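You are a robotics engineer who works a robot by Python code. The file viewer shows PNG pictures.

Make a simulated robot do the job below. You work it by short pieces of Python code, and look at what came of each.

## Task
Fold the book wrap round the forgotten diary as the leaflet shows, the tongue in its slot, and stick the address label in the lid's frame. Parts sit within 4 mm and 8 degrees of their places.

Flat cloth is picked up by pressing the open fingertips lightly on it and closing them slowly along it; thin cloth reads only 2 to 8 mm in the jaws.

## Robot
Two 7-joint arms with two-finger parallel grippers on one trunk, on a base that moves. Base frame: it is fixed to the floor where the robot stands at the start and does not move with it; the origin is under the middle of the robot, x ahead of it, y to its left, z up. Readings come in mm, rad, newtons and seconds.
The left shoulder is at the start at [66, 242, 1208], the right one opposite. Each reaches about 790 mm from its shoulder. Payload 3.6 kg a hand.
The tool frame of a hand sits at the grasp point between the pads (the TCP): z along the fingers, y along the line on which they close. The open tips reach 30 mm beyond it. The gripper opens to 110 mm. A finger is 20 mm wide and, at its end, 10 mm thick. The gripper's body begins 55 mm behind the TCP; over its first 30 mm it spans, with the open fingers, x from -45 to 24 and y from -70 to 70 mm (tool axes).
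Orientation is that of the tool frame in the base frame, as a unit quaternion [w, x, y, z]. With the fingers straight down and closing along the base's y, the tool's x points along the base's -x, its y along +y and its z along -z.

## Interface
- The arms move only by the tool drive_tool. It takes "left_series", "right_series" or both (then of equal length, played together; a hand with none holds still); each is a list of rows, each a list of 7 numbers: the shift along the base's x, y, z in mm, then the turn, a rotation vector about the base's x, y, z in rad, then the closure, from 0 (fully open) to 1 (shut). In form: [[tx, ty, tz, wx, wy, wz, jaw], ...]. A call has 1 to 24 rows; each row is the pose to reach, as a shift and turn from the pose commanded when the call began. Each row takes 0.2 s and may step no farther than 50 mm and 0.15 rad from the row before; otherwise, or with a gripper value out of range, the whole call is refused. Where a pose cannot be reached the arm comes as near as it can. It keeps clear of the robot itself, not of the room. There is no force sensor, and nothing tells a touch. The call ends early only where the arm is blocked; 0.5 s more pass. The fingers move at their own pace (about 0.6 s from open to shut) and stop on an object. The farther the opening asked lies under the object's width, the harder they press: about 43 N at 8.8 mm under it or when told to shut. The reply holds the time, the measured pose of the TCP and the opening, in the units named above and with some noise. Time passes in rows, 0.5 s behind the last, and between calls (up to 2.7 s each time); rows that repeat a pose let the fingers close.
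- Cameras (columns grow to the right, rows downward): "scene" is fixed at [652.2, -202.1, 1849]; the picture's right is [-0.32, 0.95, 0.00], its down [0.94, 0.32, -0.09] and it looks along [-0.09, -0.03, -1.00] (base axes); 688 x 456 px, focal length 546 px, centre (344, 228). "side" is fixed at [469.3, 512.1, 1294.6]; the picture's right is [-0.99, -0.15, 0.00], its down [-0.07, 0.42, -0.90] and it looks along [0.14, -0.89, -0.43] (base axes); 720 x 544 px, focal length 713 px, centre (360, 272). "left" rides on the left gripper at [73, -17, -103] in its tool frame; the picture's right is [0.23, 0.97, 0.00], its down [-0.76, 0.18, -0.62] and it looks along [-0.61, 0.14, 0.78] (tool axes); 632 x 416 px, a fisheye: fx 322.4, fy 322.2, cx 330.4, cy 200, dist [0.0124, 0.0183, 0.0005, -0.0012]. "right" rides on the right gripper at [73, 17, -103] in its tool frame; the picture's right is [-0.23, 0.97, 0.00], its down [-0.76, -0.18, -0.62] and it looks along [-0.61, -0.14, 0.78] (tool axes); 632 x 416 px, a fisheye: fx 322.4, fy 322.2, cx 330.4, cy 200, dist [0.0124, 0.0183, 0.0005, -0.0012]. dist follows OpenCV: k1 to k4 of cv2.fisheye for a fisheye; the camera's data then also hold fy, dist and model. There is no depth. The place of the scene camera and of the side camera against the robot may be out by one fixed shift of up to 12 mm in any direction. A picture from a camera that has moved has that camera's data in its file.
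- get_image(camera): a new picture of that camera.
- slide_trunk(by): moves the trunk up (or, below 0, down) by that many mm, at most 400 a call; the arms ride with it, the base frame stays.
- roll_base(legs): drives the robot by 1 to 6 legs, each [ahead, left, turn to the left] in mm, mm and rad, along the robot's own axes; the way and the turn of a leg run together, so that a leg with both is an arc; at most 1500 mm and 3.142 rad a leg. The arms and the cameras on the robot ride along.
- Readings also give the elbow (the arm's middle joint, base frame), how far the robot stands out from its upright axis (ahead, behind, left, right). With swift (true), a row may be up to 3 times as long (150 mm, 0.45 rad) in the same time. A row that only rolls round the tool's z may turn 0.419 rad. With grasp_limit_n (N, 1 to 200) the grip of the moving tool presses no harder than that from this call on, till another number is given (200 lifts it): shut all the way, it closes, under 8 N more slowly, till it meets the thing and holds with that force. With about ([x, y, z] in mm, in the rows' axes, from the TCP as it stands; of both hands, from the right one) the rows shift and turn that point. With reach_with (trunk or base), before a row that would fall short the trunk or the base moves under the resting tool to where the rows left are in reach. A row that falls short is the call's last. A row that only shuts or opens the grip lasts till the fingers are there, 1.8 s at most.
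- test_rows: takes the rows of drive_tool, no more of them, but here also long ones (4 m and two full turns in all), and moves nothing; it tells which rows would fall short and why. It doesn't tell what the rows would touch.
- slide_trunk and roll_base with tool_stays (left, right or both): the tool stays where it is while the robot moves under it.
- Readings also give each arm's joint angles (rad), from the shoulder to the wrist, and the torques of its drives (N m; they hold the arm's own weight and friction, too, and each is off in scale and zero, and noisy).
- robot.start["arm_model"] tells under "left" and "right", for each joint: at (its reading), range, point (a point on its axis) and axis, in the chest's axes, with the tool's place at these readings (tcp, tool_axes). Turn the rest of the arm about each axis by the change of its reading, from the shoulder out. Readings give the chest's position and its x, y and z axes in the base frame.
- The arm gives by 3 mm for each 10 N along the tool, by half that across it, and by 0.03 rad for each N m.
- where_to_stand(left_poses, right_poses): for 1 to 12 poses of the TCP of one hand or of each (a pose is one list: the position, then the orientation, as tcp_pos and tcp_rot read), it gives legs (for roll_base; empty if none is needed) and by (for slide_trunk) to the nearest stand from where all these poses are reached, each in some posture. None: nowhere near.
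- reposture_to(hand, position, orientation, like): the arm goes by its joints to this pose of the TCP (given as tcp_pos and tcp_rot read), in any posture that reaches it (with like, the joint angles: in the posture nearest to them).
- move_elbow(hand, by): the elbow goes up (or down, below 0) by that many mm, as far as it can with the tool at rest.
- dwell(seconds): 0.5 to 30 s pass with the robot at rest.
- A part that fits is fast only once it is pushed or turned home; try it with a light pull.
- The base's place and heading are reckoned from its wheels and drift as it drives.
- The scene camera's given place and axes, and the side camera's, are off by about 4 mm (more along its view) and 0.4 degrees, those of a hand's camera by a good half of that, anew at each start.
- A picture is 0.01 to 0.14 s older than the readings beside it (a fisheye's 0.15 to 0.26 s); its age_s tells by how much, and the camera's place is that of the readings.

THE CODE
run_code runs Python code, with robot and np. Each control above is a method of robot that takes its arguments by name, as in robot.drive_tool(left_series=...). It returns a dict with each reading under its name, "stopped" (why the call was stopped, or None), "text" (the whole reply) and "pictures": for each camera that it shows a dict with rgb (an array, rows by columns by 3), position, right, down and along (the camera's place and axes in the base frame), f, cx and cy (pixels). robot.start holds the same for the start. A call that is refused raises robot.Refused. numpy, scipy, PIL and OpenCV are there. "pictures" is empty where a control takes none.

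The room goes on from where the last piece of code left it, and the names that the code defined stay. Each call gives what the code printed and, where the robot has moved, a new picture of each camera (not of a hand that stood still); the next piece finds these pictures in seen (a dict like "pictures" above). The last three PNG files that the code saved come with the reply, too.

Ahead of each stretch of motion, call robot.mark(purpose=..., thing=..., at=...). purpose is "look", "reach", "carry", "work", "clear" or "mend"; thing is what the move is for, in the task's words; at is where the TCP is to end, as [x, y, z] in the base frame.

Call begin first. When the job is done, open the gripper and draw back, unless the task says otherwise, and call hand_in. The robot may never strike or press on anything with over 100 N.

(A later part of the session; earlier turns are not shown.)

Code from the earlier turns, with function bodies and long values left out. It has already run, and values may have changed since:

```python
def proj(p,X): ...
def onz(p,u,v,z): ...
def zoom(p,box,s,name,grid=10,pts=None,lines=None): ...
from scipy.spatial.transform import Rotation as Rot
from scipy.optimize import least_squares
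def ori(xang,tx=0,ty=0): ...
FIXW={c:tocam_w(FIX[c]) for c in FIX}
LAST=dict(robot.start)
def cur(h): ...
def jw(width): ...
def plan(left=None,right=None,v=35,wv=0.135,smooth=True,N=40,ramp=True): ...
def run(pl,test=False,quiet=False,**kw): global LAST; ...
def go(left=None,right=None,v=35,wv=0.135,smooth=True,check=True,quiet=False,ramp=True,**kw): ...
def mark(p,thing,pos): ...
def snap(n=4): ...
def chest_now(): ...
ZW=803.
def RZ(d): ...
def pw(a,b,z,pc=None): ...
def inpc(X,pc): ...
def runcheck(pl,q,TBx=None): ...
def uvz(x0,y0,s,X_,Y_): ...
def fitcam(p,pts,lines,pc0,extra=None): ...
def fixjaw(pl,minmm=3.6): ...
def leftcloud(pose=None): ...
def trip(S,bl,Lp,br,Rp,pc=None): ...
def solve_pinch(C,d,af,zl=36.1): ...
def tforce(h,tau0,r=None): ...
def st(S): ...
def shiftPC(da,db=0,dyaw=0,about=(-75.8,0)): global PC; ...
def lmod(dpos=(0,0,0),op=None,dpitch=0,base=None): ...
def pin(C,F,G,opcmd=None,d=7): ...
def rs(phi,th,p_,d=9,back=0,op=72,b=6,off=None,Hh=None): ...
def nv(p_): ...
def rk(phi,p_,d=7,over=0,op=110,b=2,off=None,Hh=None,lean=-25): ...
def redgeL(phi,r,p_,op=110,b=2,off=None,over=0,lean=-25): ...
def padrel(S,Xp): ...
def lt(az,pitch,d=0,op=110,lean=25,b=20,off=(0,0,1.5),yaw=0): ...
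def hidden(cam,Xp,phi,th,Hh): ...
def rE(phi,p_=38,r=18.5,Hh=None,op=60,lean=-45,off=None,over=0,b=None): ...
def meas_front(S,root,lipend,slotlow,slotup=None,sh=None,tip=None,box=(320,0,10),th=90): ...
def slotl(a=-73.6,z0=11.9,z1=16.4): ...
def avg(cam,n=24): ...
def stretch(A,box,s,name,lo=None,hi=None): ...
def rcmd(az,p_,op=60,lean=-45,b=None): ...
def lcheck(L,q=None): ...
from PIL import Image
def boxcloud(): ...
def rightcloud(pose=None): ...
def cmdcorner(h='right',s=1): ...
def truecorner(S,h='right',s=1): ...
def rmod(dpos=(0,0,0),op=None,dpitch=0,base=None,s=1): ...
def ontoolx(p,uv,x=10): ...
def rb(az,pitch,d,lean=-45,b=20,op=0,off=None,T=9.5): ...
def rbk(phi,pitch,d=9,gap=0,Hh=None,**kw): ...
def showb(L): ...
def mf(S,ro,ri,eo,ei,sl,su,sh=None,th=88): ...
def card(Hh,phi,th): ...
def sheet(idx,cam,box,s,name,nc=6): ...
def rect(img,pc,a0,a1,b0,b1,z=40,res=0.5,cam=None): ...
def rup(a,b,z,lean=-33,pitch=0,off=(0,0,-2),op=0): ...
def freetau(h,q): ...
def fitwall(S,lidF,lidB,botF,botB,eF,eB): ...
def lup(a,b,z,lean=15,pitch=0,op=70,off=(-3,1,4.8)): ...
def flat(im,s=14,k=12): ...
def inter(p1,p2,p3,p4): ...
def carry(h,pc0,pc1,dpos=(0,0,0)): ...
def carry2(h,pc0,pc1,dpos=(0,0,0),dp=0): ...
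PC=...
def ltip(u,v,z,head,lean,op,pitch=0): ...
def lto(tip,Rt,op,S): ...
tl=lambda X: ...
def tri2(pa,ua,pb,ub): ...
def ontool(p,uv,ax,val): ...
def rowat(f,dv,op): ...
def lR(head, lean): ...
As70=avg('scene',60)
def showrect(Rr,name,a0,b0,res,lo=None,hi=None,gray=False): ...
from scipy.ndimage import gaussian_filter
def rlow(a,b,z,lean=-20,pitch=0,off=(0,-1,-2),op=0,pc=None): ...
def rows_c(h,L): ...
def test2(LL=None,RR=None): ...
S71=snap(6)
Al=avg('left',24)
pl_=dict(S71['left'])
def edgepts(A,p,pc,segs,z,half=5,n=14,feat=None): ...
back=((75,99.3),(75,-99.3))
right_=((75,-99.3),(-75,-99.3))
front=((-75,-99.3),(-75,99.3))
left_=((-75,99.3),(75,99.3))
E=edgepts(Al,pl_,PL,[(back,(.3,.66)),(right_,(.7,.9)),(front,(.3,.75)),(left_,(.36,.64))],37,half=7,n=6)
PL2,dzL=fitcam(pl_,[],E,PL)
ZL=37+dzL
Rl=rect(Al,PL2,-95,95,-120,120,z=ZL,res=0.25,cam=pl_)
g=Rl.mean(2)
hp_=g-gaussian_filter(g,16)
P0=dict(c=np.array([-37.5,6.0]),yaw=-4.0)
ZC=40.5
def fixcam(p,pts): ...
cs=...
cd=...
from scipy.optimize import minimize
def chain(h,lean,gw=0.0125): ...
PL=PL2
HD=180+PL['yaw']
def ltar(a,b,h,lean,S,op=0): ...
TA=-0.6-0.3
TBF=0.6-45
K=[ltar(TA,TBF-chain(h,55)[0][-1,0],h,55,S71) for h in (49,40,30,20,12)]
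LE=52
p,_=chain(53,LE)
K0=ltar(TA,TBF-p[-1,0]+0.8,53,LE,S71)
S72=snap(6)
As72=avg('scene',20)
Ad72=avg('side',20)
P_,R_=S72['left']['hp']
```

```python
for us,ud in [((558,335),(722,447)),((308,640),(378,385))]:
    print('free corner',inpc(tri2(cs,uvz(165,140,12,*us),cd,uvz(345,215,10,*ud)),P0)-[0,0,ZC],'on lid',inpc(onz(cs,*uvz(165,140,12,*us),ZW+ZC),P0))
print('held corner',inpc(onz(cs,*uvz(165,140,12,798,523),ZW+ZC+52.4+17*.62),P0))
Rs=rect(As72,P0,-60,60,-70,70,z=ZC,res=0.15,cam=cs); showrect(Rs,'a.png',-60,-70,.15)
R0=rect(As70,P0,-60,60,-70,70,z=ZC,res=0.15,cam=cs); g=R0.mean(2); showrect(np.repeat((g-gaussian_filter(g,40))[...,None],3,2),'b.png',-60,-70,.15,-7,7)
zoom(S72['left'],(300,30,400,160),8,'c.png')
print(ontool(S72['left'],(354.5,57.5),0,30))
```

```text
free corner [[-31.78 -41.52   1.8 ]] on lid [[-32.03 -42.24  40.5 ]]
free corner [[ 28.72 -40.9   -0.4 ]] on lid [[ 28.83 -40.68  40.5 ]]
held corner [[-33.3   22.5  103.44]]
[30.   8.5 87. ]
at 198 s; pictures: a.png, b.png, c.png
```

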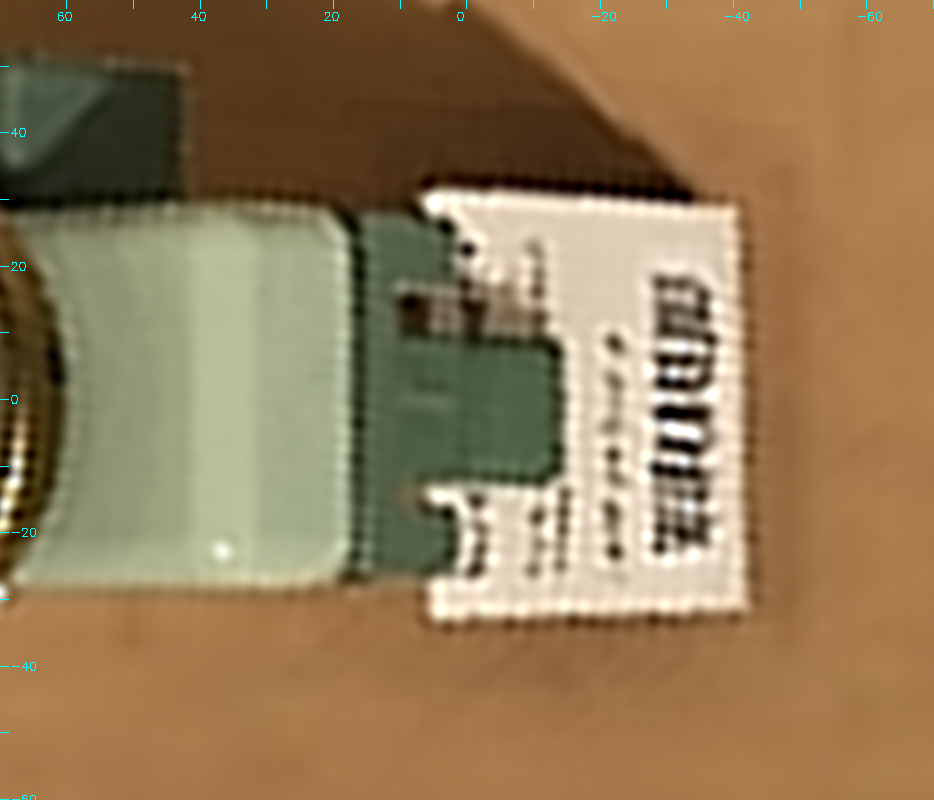

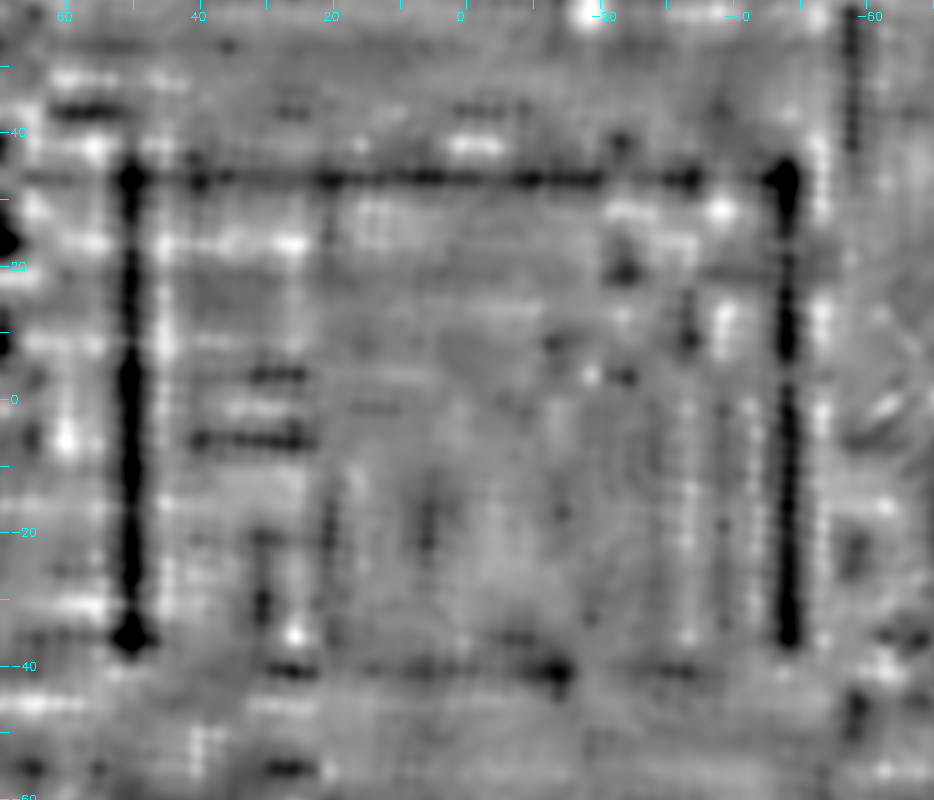

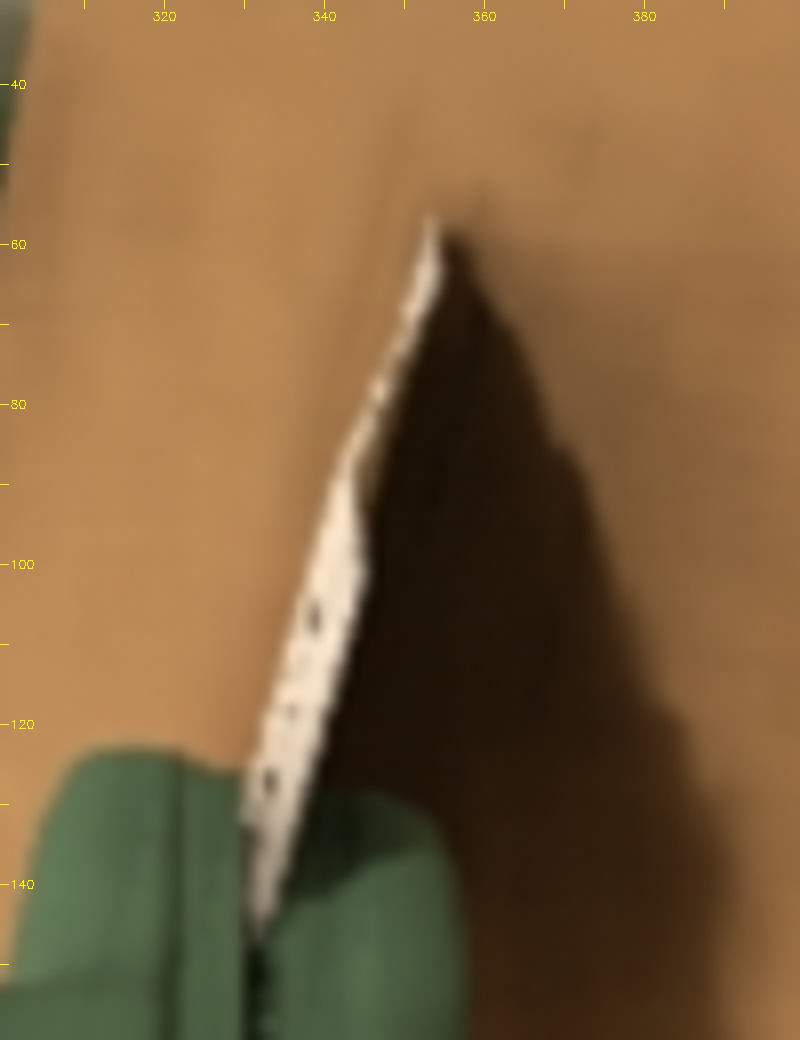

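```python
K=[ltar(-2.4,b,h,LE,S72) for h,b in [(44,18),(35,23),(25,26.2),(18,27.5),(12.5,28.2)]]
mark('carry','address label',K[-1][0])
go(left=K,v=6.5,wv=0.06)
S73=snap(6); As73=avg('scene',20); Ad73=avg('side',20)
P_,R_=S73['left']['hp']; print(inpc(P_+R_@[0,0,30],PL)-[0,0,ZL],(RZ(-PL['yaw'])@R_).round(3))
showrect(rect(As73,P0,-60,60,-70,70,z=ZC,res=0.15,cam=cs),'a.png',-60,-70,.15); zoom(Ad73.astype('uint8'),(335,225,435,295),10,'b.png')
zoom(S73['left'],(240,0,480,200),5,'c.png')
```

```text
test 8 rows: every row is in reach
NOTE ["left joints allow a turn about the tool's z of: [0.349, -6.283]"]
t 199.8 stopped None base [139.0, -77.9, -0.65] chest [176.8, -104.3, 1209.1] out [665.0, 305.0, 413.0, 389.0]
left tcp [-37.86  57.46 874.  ] meas-cmd [-3.71  1.2   4.38] rot(mrad) [-24.43 -12.54  -2.61] w 0.2 elbow [-148.  463. 1066.]
    q [1.194, 0.421, -1.459, 1.269, -1.527, 0.653, -2.541] tau [15.31, -0.87, 6.98, 2.92, 0.31, -0.35, 0.03]
right tcp [ -57.01 -101.05  854.2 ] meas-cmd [-0.85  2.   -0.74] rot(mrad) [ 0.65  2.74 -3.28] w 0.1 elbow [-348. -167. 1129.]
    q [1.452, 0.34, -1.696, 0.969, 1.925, -1.351, -0.846] tau [24.8, -0.24, 8.07, 0.27, 0.29, 0.24, 0.02]
[[-2.92 27.4  13.59]] [[-1.   -0.   -0.  ]
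 [ 0.    0.61 -0.79]
 [ 0.   -0.79 -0.61]]
at 200 s; pictures: scene, left, side, a.png, b.png, c.png
```

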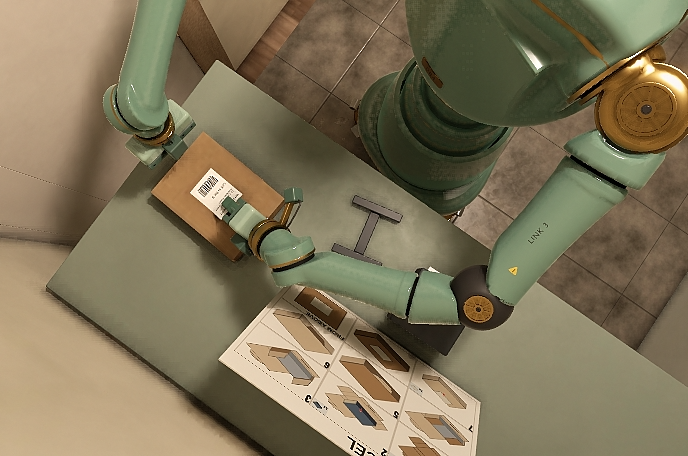

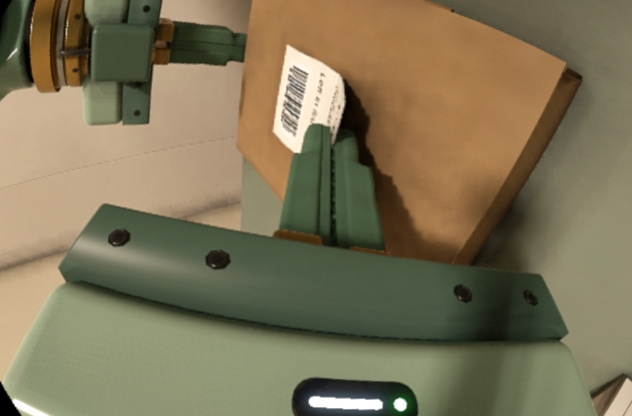

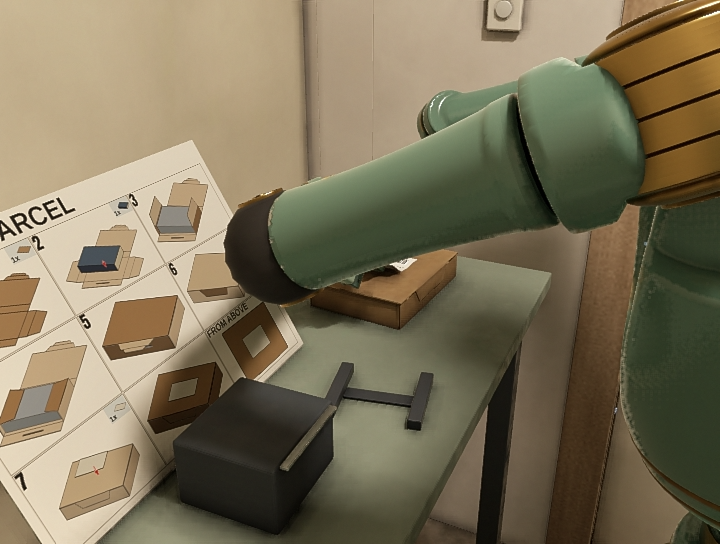

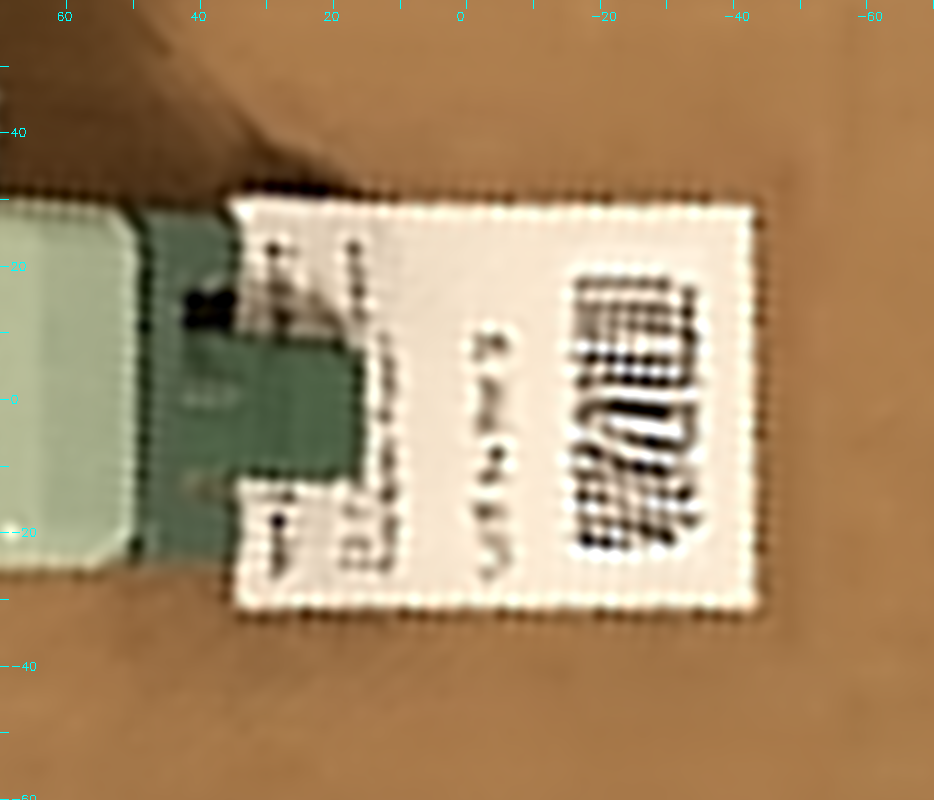

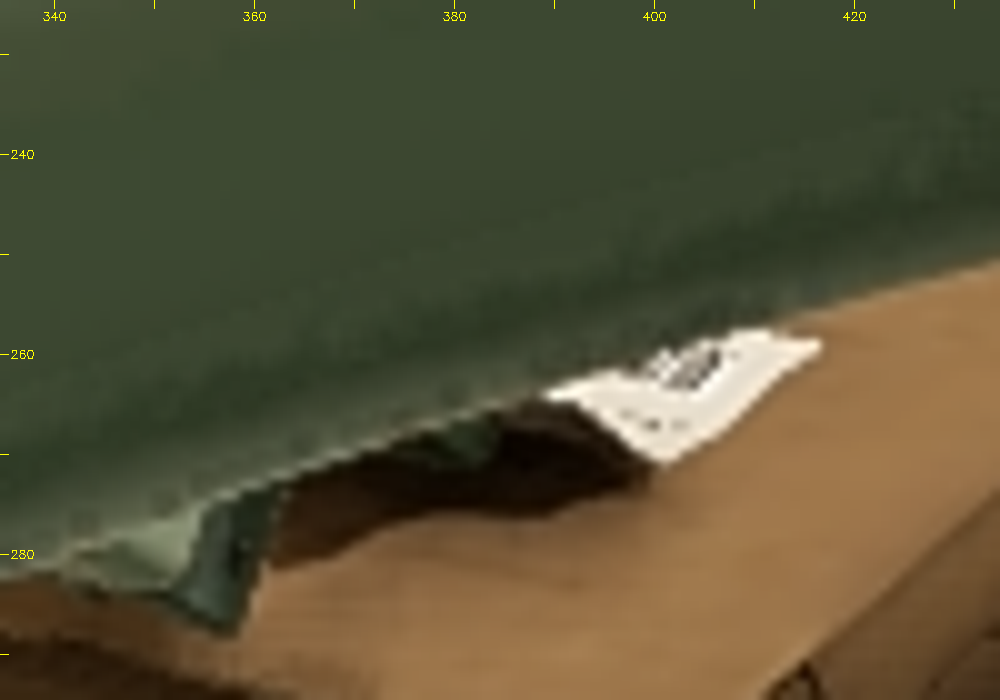

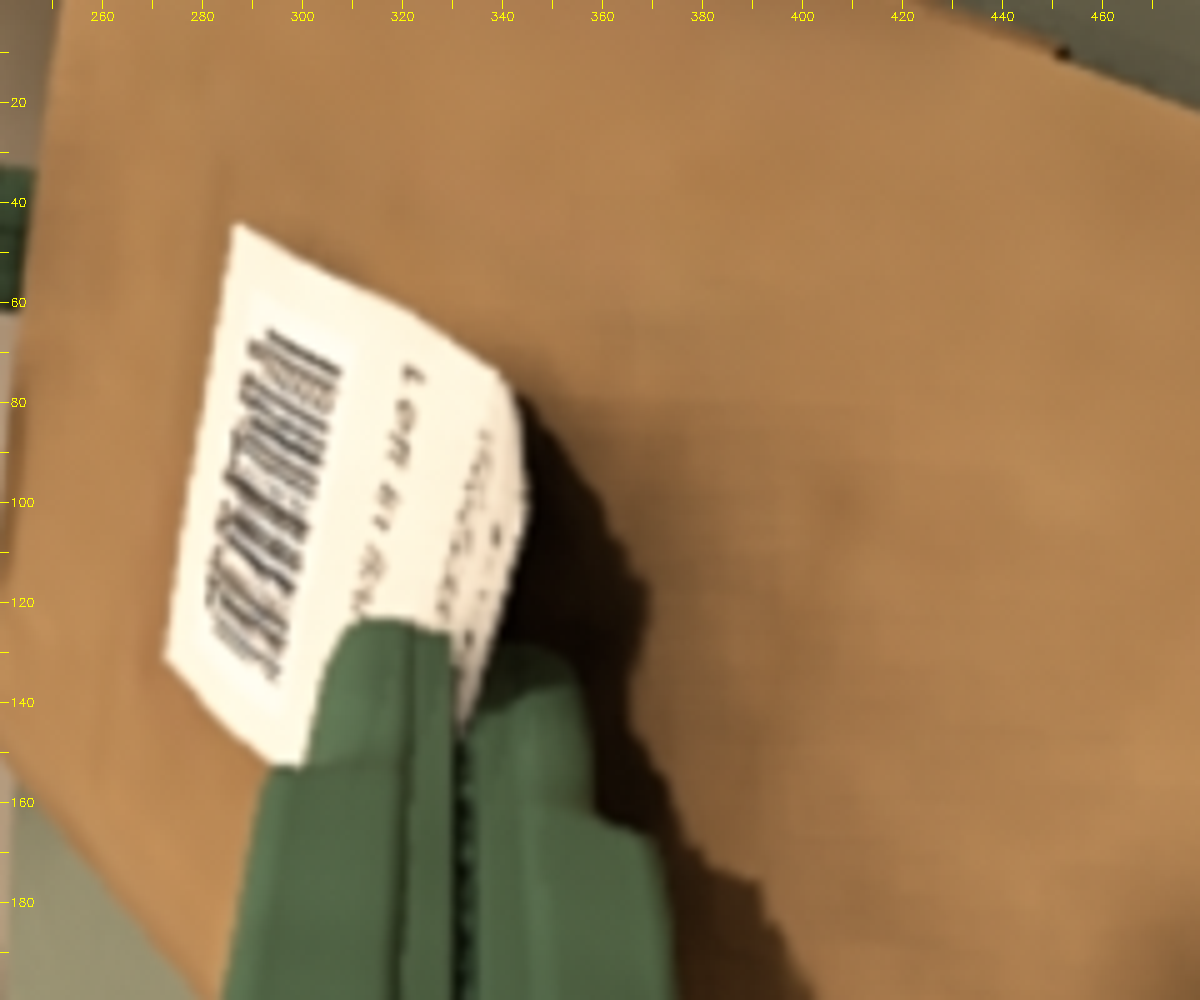

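```python
Ar=avg('right',16); pr_=dict(S73['right']); pr_['rgb']=Ar.astype('uint8')
lid=[pw(a,b,37,PC) for a,b in [(75,99.3),(75,-99.3),(-75,-99.3),(-75,99.3),(75,99.3)]]
zoom(pr_,(170,110,490,290),4,'a.png',lines=[lid])
```

```text
at 200 s; pictures: a.png
```

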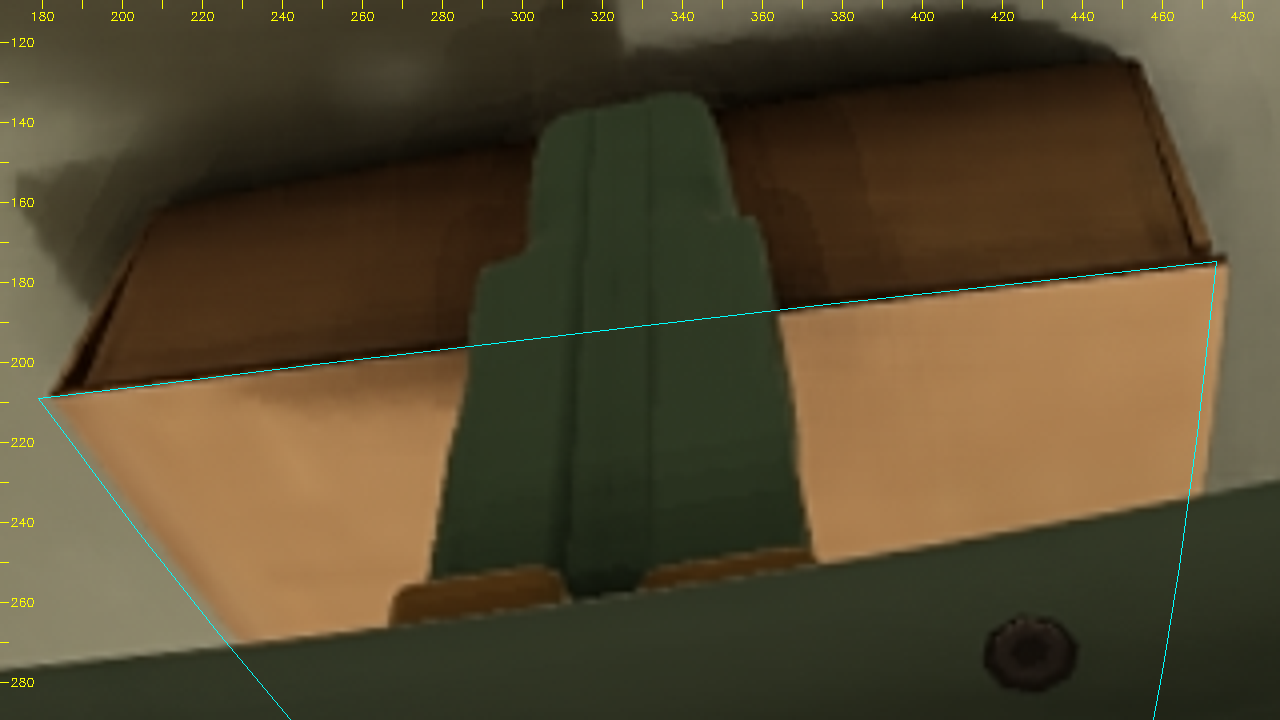

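```python
OFR=(-0.5,1,-1)
RP=[rup(-11.5,-105,27,-7,5),rup(-9,-106,45,-11,3,op=6),rlow(-4,-88,54,-14,1,off=OFR,op=18),rlow(-3,-48,51,-15,0,off=OFR,op=20),rlow(-3,-35,43,-15,0,off=OFR,op=20),rlow(-3,-34.3,38,-15,0,off=OFR,op=20),rlow(-3,-34.3,32,-15,0,off=OFR,op=20)]
plr=fixjaw(plan(right=RP,v=[14,22,26,26,14,5,3.5],wv=0.1))
TL=leftcloud(); ch=chest_now()
run(plr,test=True); q=runcheck(plr,np.array(LAST['right_joint angles']))
```

```text
test 10 rows: every row is in reach
op 0 [ -11. -114.   26.] f-box 3.1 b-box 69 table 25 102 L 115 0.0 [ 1.45  0.35 -1.68  0.95  1.96 -1.37 -0.88] [-350. -171. 1130.] [ -76. -128. 1046.]
op 5 [  -9. -116.   43.] f-box 8.9 b-box 90 table 42 119 L 125 0.0 [ 1.46  0.34 -1.63  0.87  2.08 -1.46 -0.95] [-347. -169. 1134.] [ -68. -146. 1062.]
op 13 [ -5. -97.  55.] f-box 15.8 b-box 99 table 53 131 L 106 0.0 [ 1.47  0.3  -1.61  0.82  2.14 -1.51 -0.94] [-338. -158. 1137.] [ -57. -136. 1072.]
op 20 [ -3. -72.  57.] f-box 17.7 b-box 97 table 56 134 L 82 0.0 [ 1.47  0.25 -1.6   0.81  2.16 -1.53 -0.91] [-331. -146. 1137.] [ -50. -117. 1074.]
op 20 [ -2. -48.  56.] f-box 16.2 b-box 95 table 54 133 L 57 0.0 [ 1.47  0.21 -1.61  0.8   2.17 -1.52 -0.88] [-325. -135. 1136.] [ -46.  -95. 1072.]
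op 20 [ -2. -32.  51.] f-box 11.9 b-box 90 table 50 128 L 41 0.0 [ 1.46  0.18 -1.61  0.8   2.16 -1.51 -0.86] [-322. -126. 1133.] [ -44.  -80. 1067.]
op 20 [ -2. -26.  45.] f-box 5.1 b-box 83 table 43 121 L 36 0.0 [ 1.45  0.17 -1.62  0.78  2.15 -1.5  -0.87] [-320. -122. 1130.] [ -43.  -74. 1060.]
op 20 [ -2. -26.  40.] f-box 1.1 b-box 79 table 39 117 L 37 0.0 [ 1.45  0.16 -1.62  0.77  2.15 -1.49 -0.87] [-320. -120. 1127.] [ -43.  -74. 1056.]
op 20 [ -2. -26.  37.] f-box 0.2 b-box 76 table 36 114 L 38 0.0 [ 1.44  0.16 -1.62  0.76  2.14 -1.48 -0.88] [-320. -118. 1126.] [ -43.  -74. 1053.]
op 20 [ -2. -26.  36.] f-box 0.3 b-box 74 table 34 112 L 38 0.0 [ 1.44  0.16 -1.62  0.76  2.14 -1.48 -0.89] [-320. -117. 1125.] [ -43.  -74. 1051.]
at 200 s; pictures: scene, side
```

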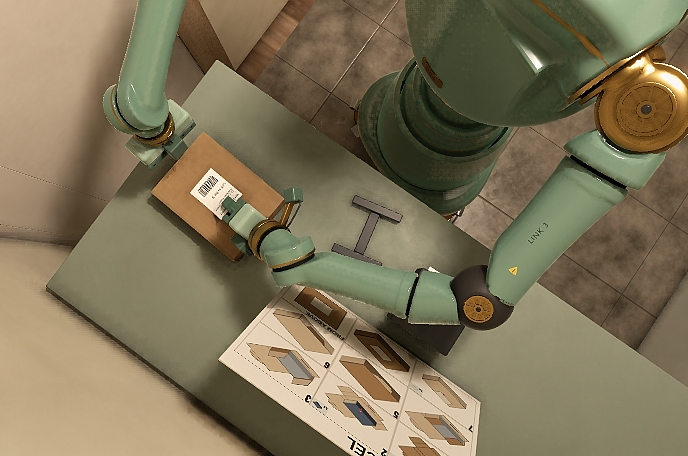

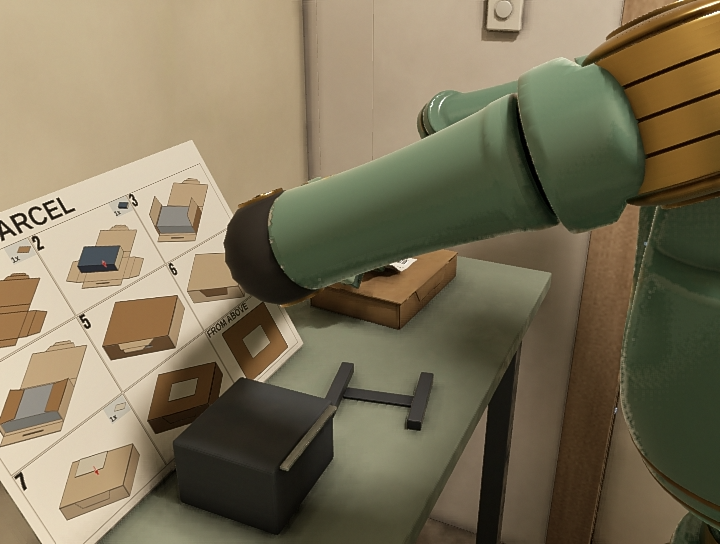

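```python
plr=fixjaw(plan(right=RP,v=[12,20,24,24,11,3.5,3],wv=0.1))
if run(plr,test=True):
    mark('work','address label',RP[-1][0]); run(plr)
    S74=snap(6)
    P_,R_=S74['right']['hp']; print('right low edge',inpc(P_+R_@[10,0,30],PC))
    Image.fromarray(S74['right']['rgb']).resize((1264,832),Image.BICUBIC).save('a.png')
    zoom(S74['left'],(200,0,440,200),5,'b.png')
    showrect(rect(avg('scene',12),P0,-95,95,-120,120,z=ZC,res=0.25,cam=cs),'c.png',-95,-120,.25)
```

```text
test 11 rows: every row is in reach
NOTE ["right joints allow a turn about the tool's z of: [4.189, -2.094]"]
t 202.1 stopped None base [139.0, -78.0, -0.65] chest [175.1, -103.7, 1210.3] out [670.0, 305.0, 411.0, 332.0]
left tcp [-37.17  58.29 873.6 ] meas-cmd [-3.01  2.03  3.98] rot(mrad) [-23.8  -17.93  -0.08] w 0.2 elbow [-144.  461. 1069.]
    q [1.192, 0.417, -1.461, 1.264, -1.532, 0.648, -2.536] tau [15.6, -0.49, 8.17, 4.29, 0.71, 0.1, -0.01]
right tcp [-41.73 -24.33 872.2 ] meas-cmd [-1.91  0.82  4.63] rot(mrad) [ 5.28 -1.99 -3.36] w 19.7 elbow [-324. -121. 1129.]
    q [1.449, 0.164, -1.628, 0.778, 2.157, -1.477, -0.874] tau [15.97, 0.56, 2.74, -0.96, -1.25, 0.12, 0.06]
right low edge [[ -3.34 -34.66  37.62]]
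at 202 s; pictures: scene, right, side, a.png, b.png, c.png
```

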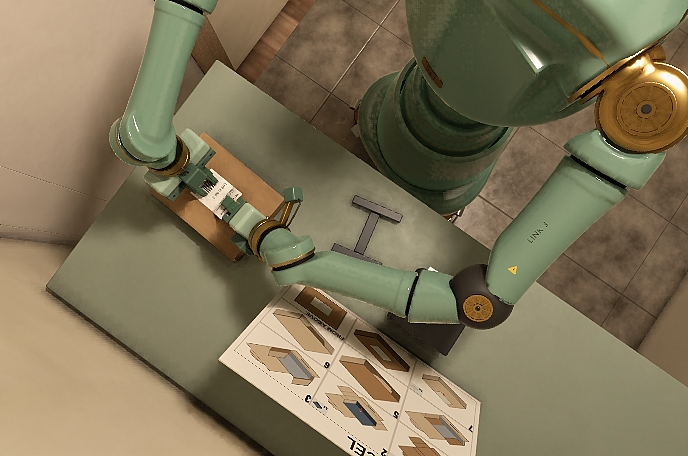

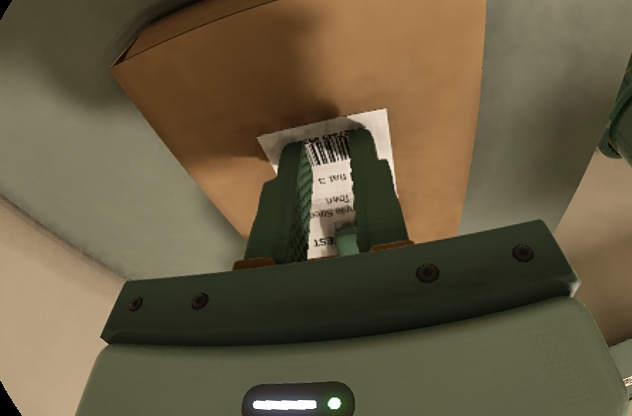

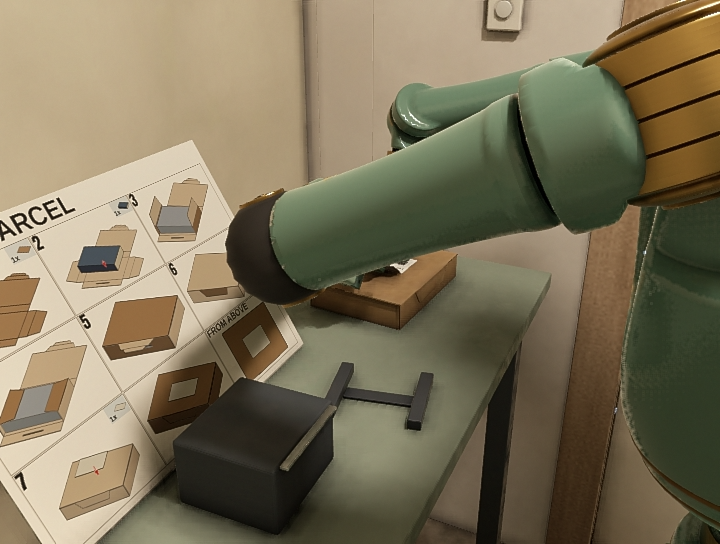

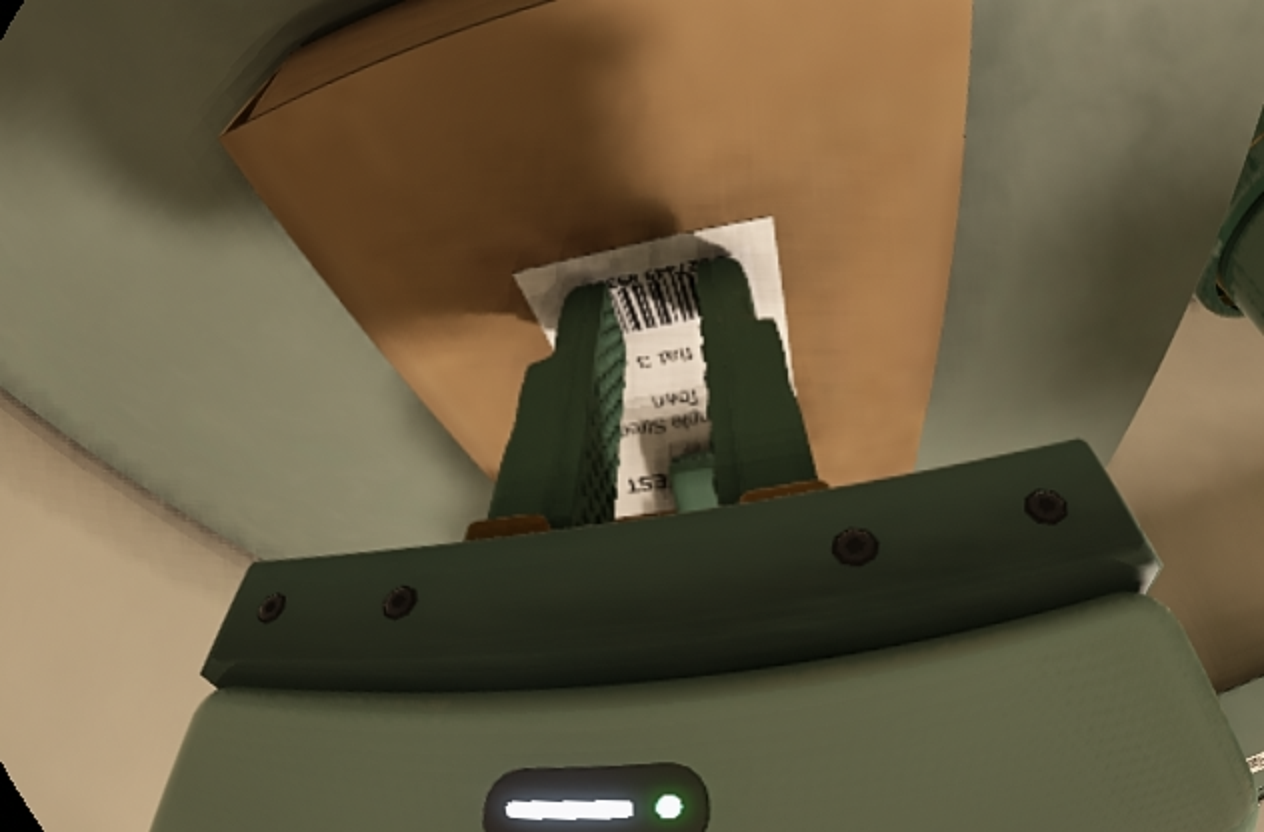

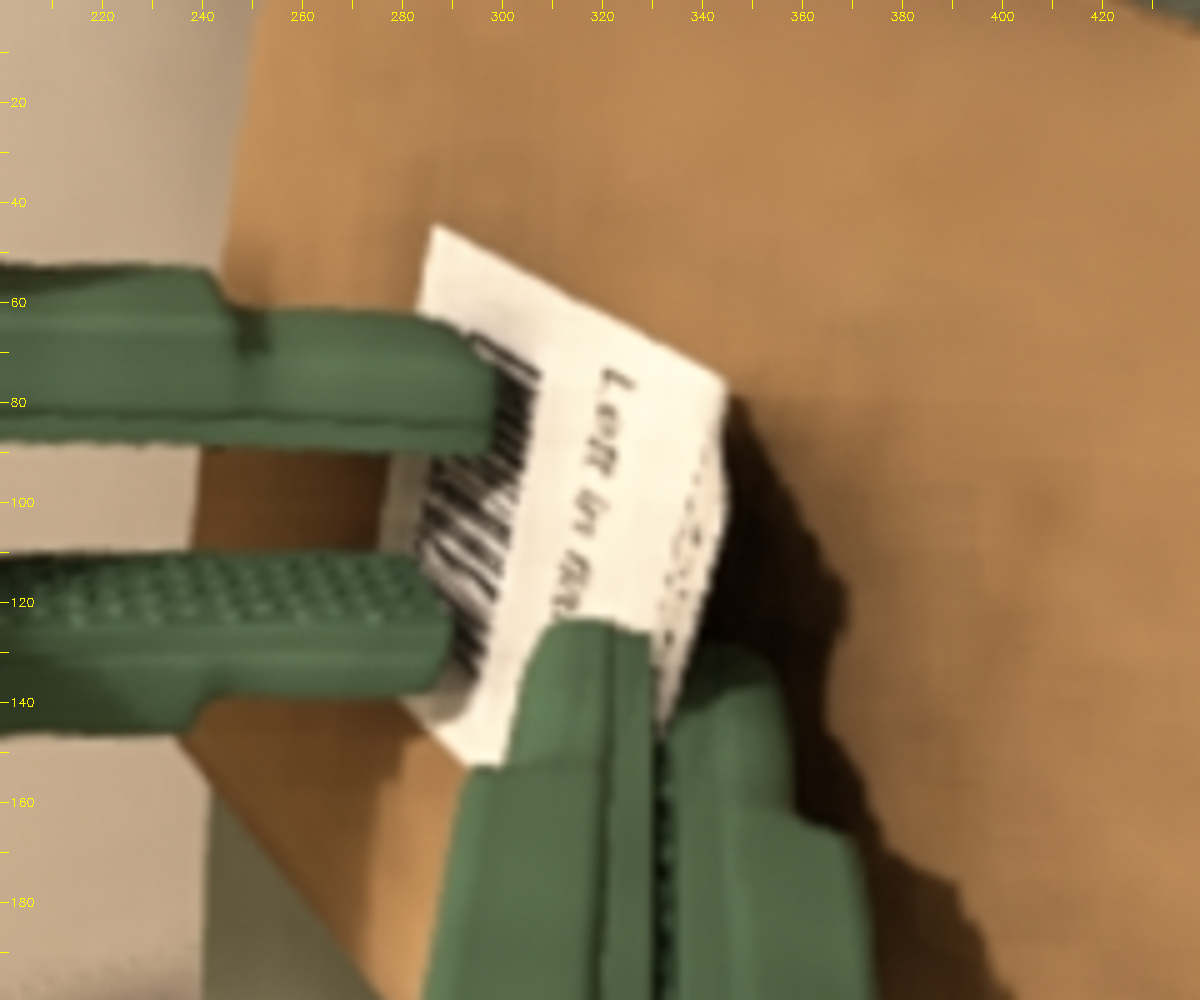

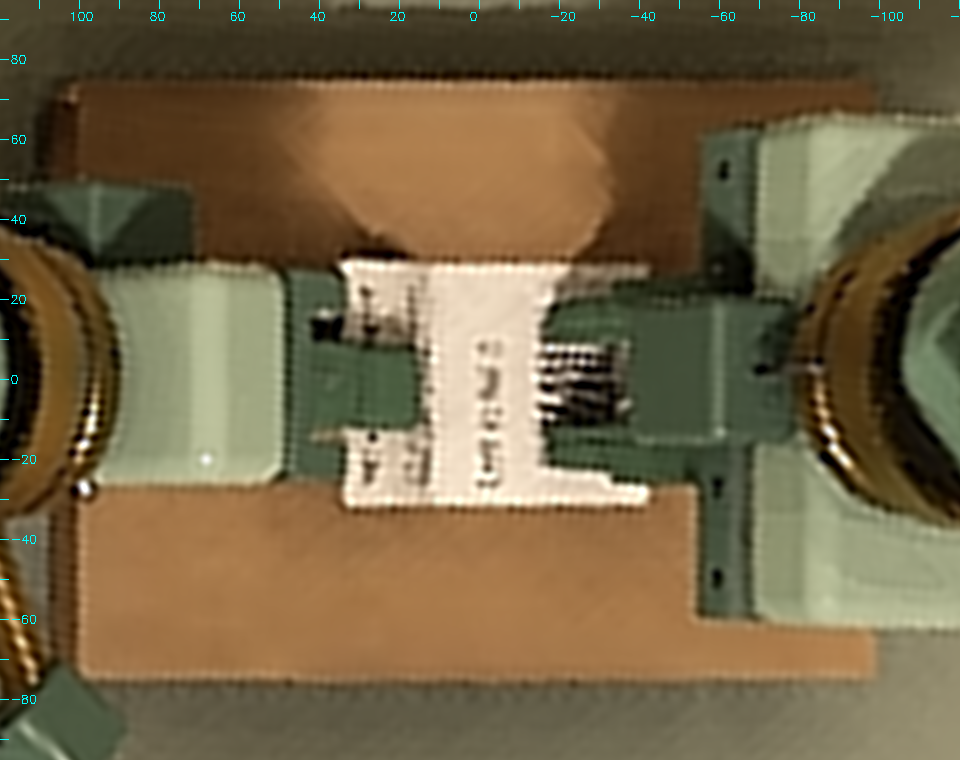

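```python
Pc,Rc=cur('left'); RA=RZ(PL['yaw'])
def lback(d,op,da=0,up=0):
    return (Pc-Rc[:,1]*(op/2)*0.8-Rc[:,2]*d+RA@[da,0,up],Rc,jw(op))
B1=lback(0,9); B2=lback(12,10,0,0); B3=lback(28,14,-4,1)
B4=ltar(-25,78,62,42,S74,op=45); B5=ltar(-55,140,115,28,S74,op=110)
pll=fixjaw(plan(left=[B1,B2,B3,B4,B5],v=[4,7,12,24,32],wv=0.1))
TR=rightcloud(); ch=chest_now(); run(pll,test=True); lcheck(pll['left'])
```

```text
test 11 rows: every row is in reach
op 0 [-3. 23. 48.] f-box 3.8 b-box 32 tab 42 48 R 37 leaf 35 54 0.0 [ 1.2   0.39 -1.47  1.22 -1.52  0.68 -2.55] [-145.  452. 1069.]
op 9 [-3. 24. 52.] f-box 4.2 b-box 35 tab 42 52 R 36 leaf 36 56 0.0 [ 1.21  0.4  -1.47  1.23 -1.53  0.68 -2.54] [-144.  454. 1071.]
op 9 [-2. 29. 56.] f-box 7.9 b-box 41 tab 46 56 R 42 leaf 35 57 0.0 [ 1.22  0.42 -1.47  1.25 -1.53  0.69 -2.53] [-143.  459. 1073.]
op 9 [-3. 35. 62.] f-box 13.4 b-box 49 tab 51 61 R 49 leaf 35 60 0.0 [ 1.22  0.44 -1.47  1.29 -1.54  0.69 -2.51] [-141.  467. 1076.]
op 14 [-6. 42. 69.] f-box 19.5 b-box 59 tab 57 69 R 57 leaf 36 66 0.0 [ 1.24  0.48 -1.48  1.34 -1.55  0.69 -2.48] [-140.  477. 1081.]
op 27 [-12.  54.  79.] f-box 25.0 b-box 79 tab 63 86 R 54 leaf 42 82 0.0 [ 1.31  0.51 -1.54  1.42 -1.64  0.73 -2.34] [-132.  484. 1100.]
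op 40 [-22.  69.  91.] f-box 34.3 b-box 103 tab 72 107 R 54 leaf 53 102 0.0 [ 1.38  0.55 -1.59  1.52 -1.72  0.8  -2.22] [-127.  495. 1120.]
op 58 [-31.  85. 105.] f-box 46.6 b-box 129 tab 82 129 R 59 leaf 67 122 0.0 [ 1.46  0.58 -1.63  1.6  -1.79  0.88 -2.14] [-123.  503. 1141.]
op 81 [-41. 106. 123.] f-box 74.5 b-box 159 tab 96 156 R 71 leaf 87 144 0.0 [ 1.54  0.62 -1.67  1.69 -1.83  0.98 -2.08] [-120.  513. 1164.]
op 101 [-51. 127. 141.] f-box 106.0 b-box 180 tab 113 182 R 86 leaf 108 166 0.0 [ 1.62  0.66 -1.7   1.77 -1.85  1.08 -2.05] [-120.  524. 1184.]
op 110 [-56. 137. 150.] f-box 122.8 b-box 181 tab 122 195 R 94 leaf 118 176 0.0 [ 1.66  0.68 -1.71  1.81 -1.85  1.13 -2.04] [-120.  529. 1194.]
at 202 s; pictures: scene, side
```

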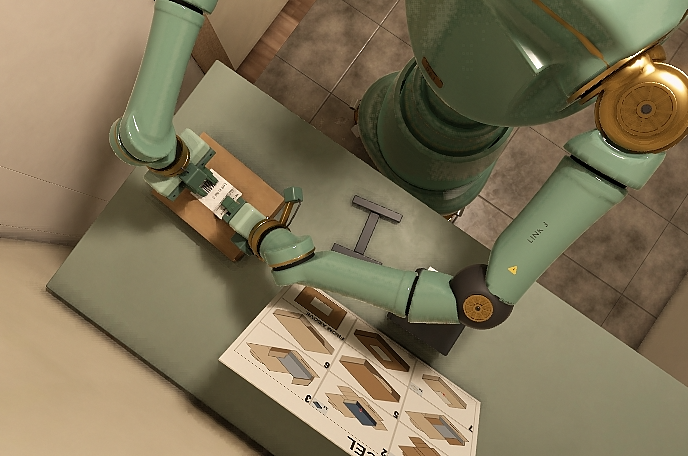

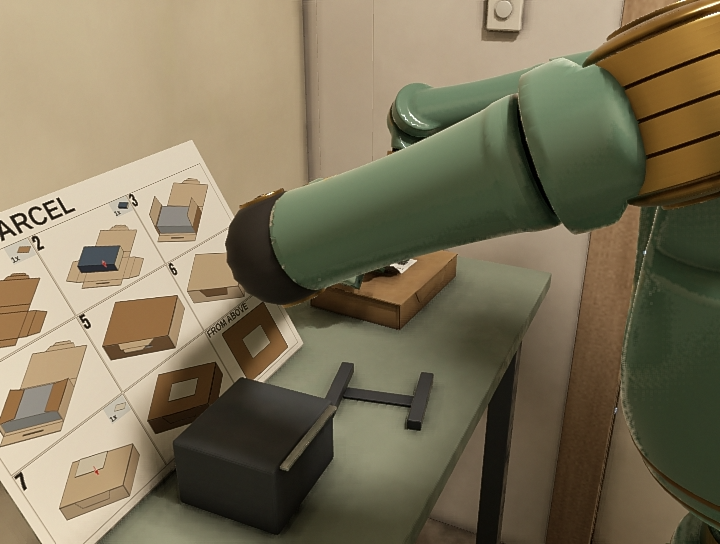

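```python
first=(Pc,Rc,jw(7))
rows=[first]+[(p[0],p[1],min(p[2],jw(7))) for p in pll['left'][1:]]
rows=[(p[0],p[1],jw(7) if 110*(1-p[2])<10.5 else p[2]) for p in rows]
print([round(110*(1-p[2])) for p in rows])
mark('clear','address label',rows[-1][0]); run({'left':rows})
S75=snap(6); As75=avg('scene',16)
showrect(rect(As75,P0,-95,95,-120,120,z=ZC,res=0.25,cam=cs),'a.png',-95,-120,.25)
zoom(S75['side'],(290,200,480,340),6,'b.png')
Image.fromarray(S75['left']['rgb']).resize((1264,832),Image.BICUBIC).save('c.png')
```

```text
[7, 7, 7, 7, 14, 27, 40, 58, 81, 101, 110]
NOTE ["left joints allow a turn about the tool's z of: [0.873, -5.585]"]
t 205.7 stopped None base [139.0, -77.9, -0.65] chest [176.0, -103.8, 1210.2] out [669.0, 305.0, 486.0, 331.0]
left tcp [-81.66 165.57 982.2 ] meas-cmd [-1.71  3.26  2.39] rot(mrad) [-23.65  -8.56 -12.87] w 110.2 elbow [-122.  535. 1197.]
    q [1.663, 0.698, -1.702, 1.834, -1.848, 1.11, -2.047] tau [14.46, -1.18, 8.86, 0.53, 0.2, -0.28, -0.07]
right tcp [-41.65 -23.89 872.2 ] meas-cmd [-1.83  1.26  4.63] rot(mrad) [ 2.16 -2.71 -0.16] w 19.7 elbow [-324. -121. 1129.]
    q [1.449, 0.164, -1.628, 0.777, 2.155, -1.477, -0.876] tau [16.7, 0.46, 2.56, -0.52, -0.85, 0.06, 0.08]
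at 206 s; pictures: scene, left, side, a.png, b.png, c.png
```

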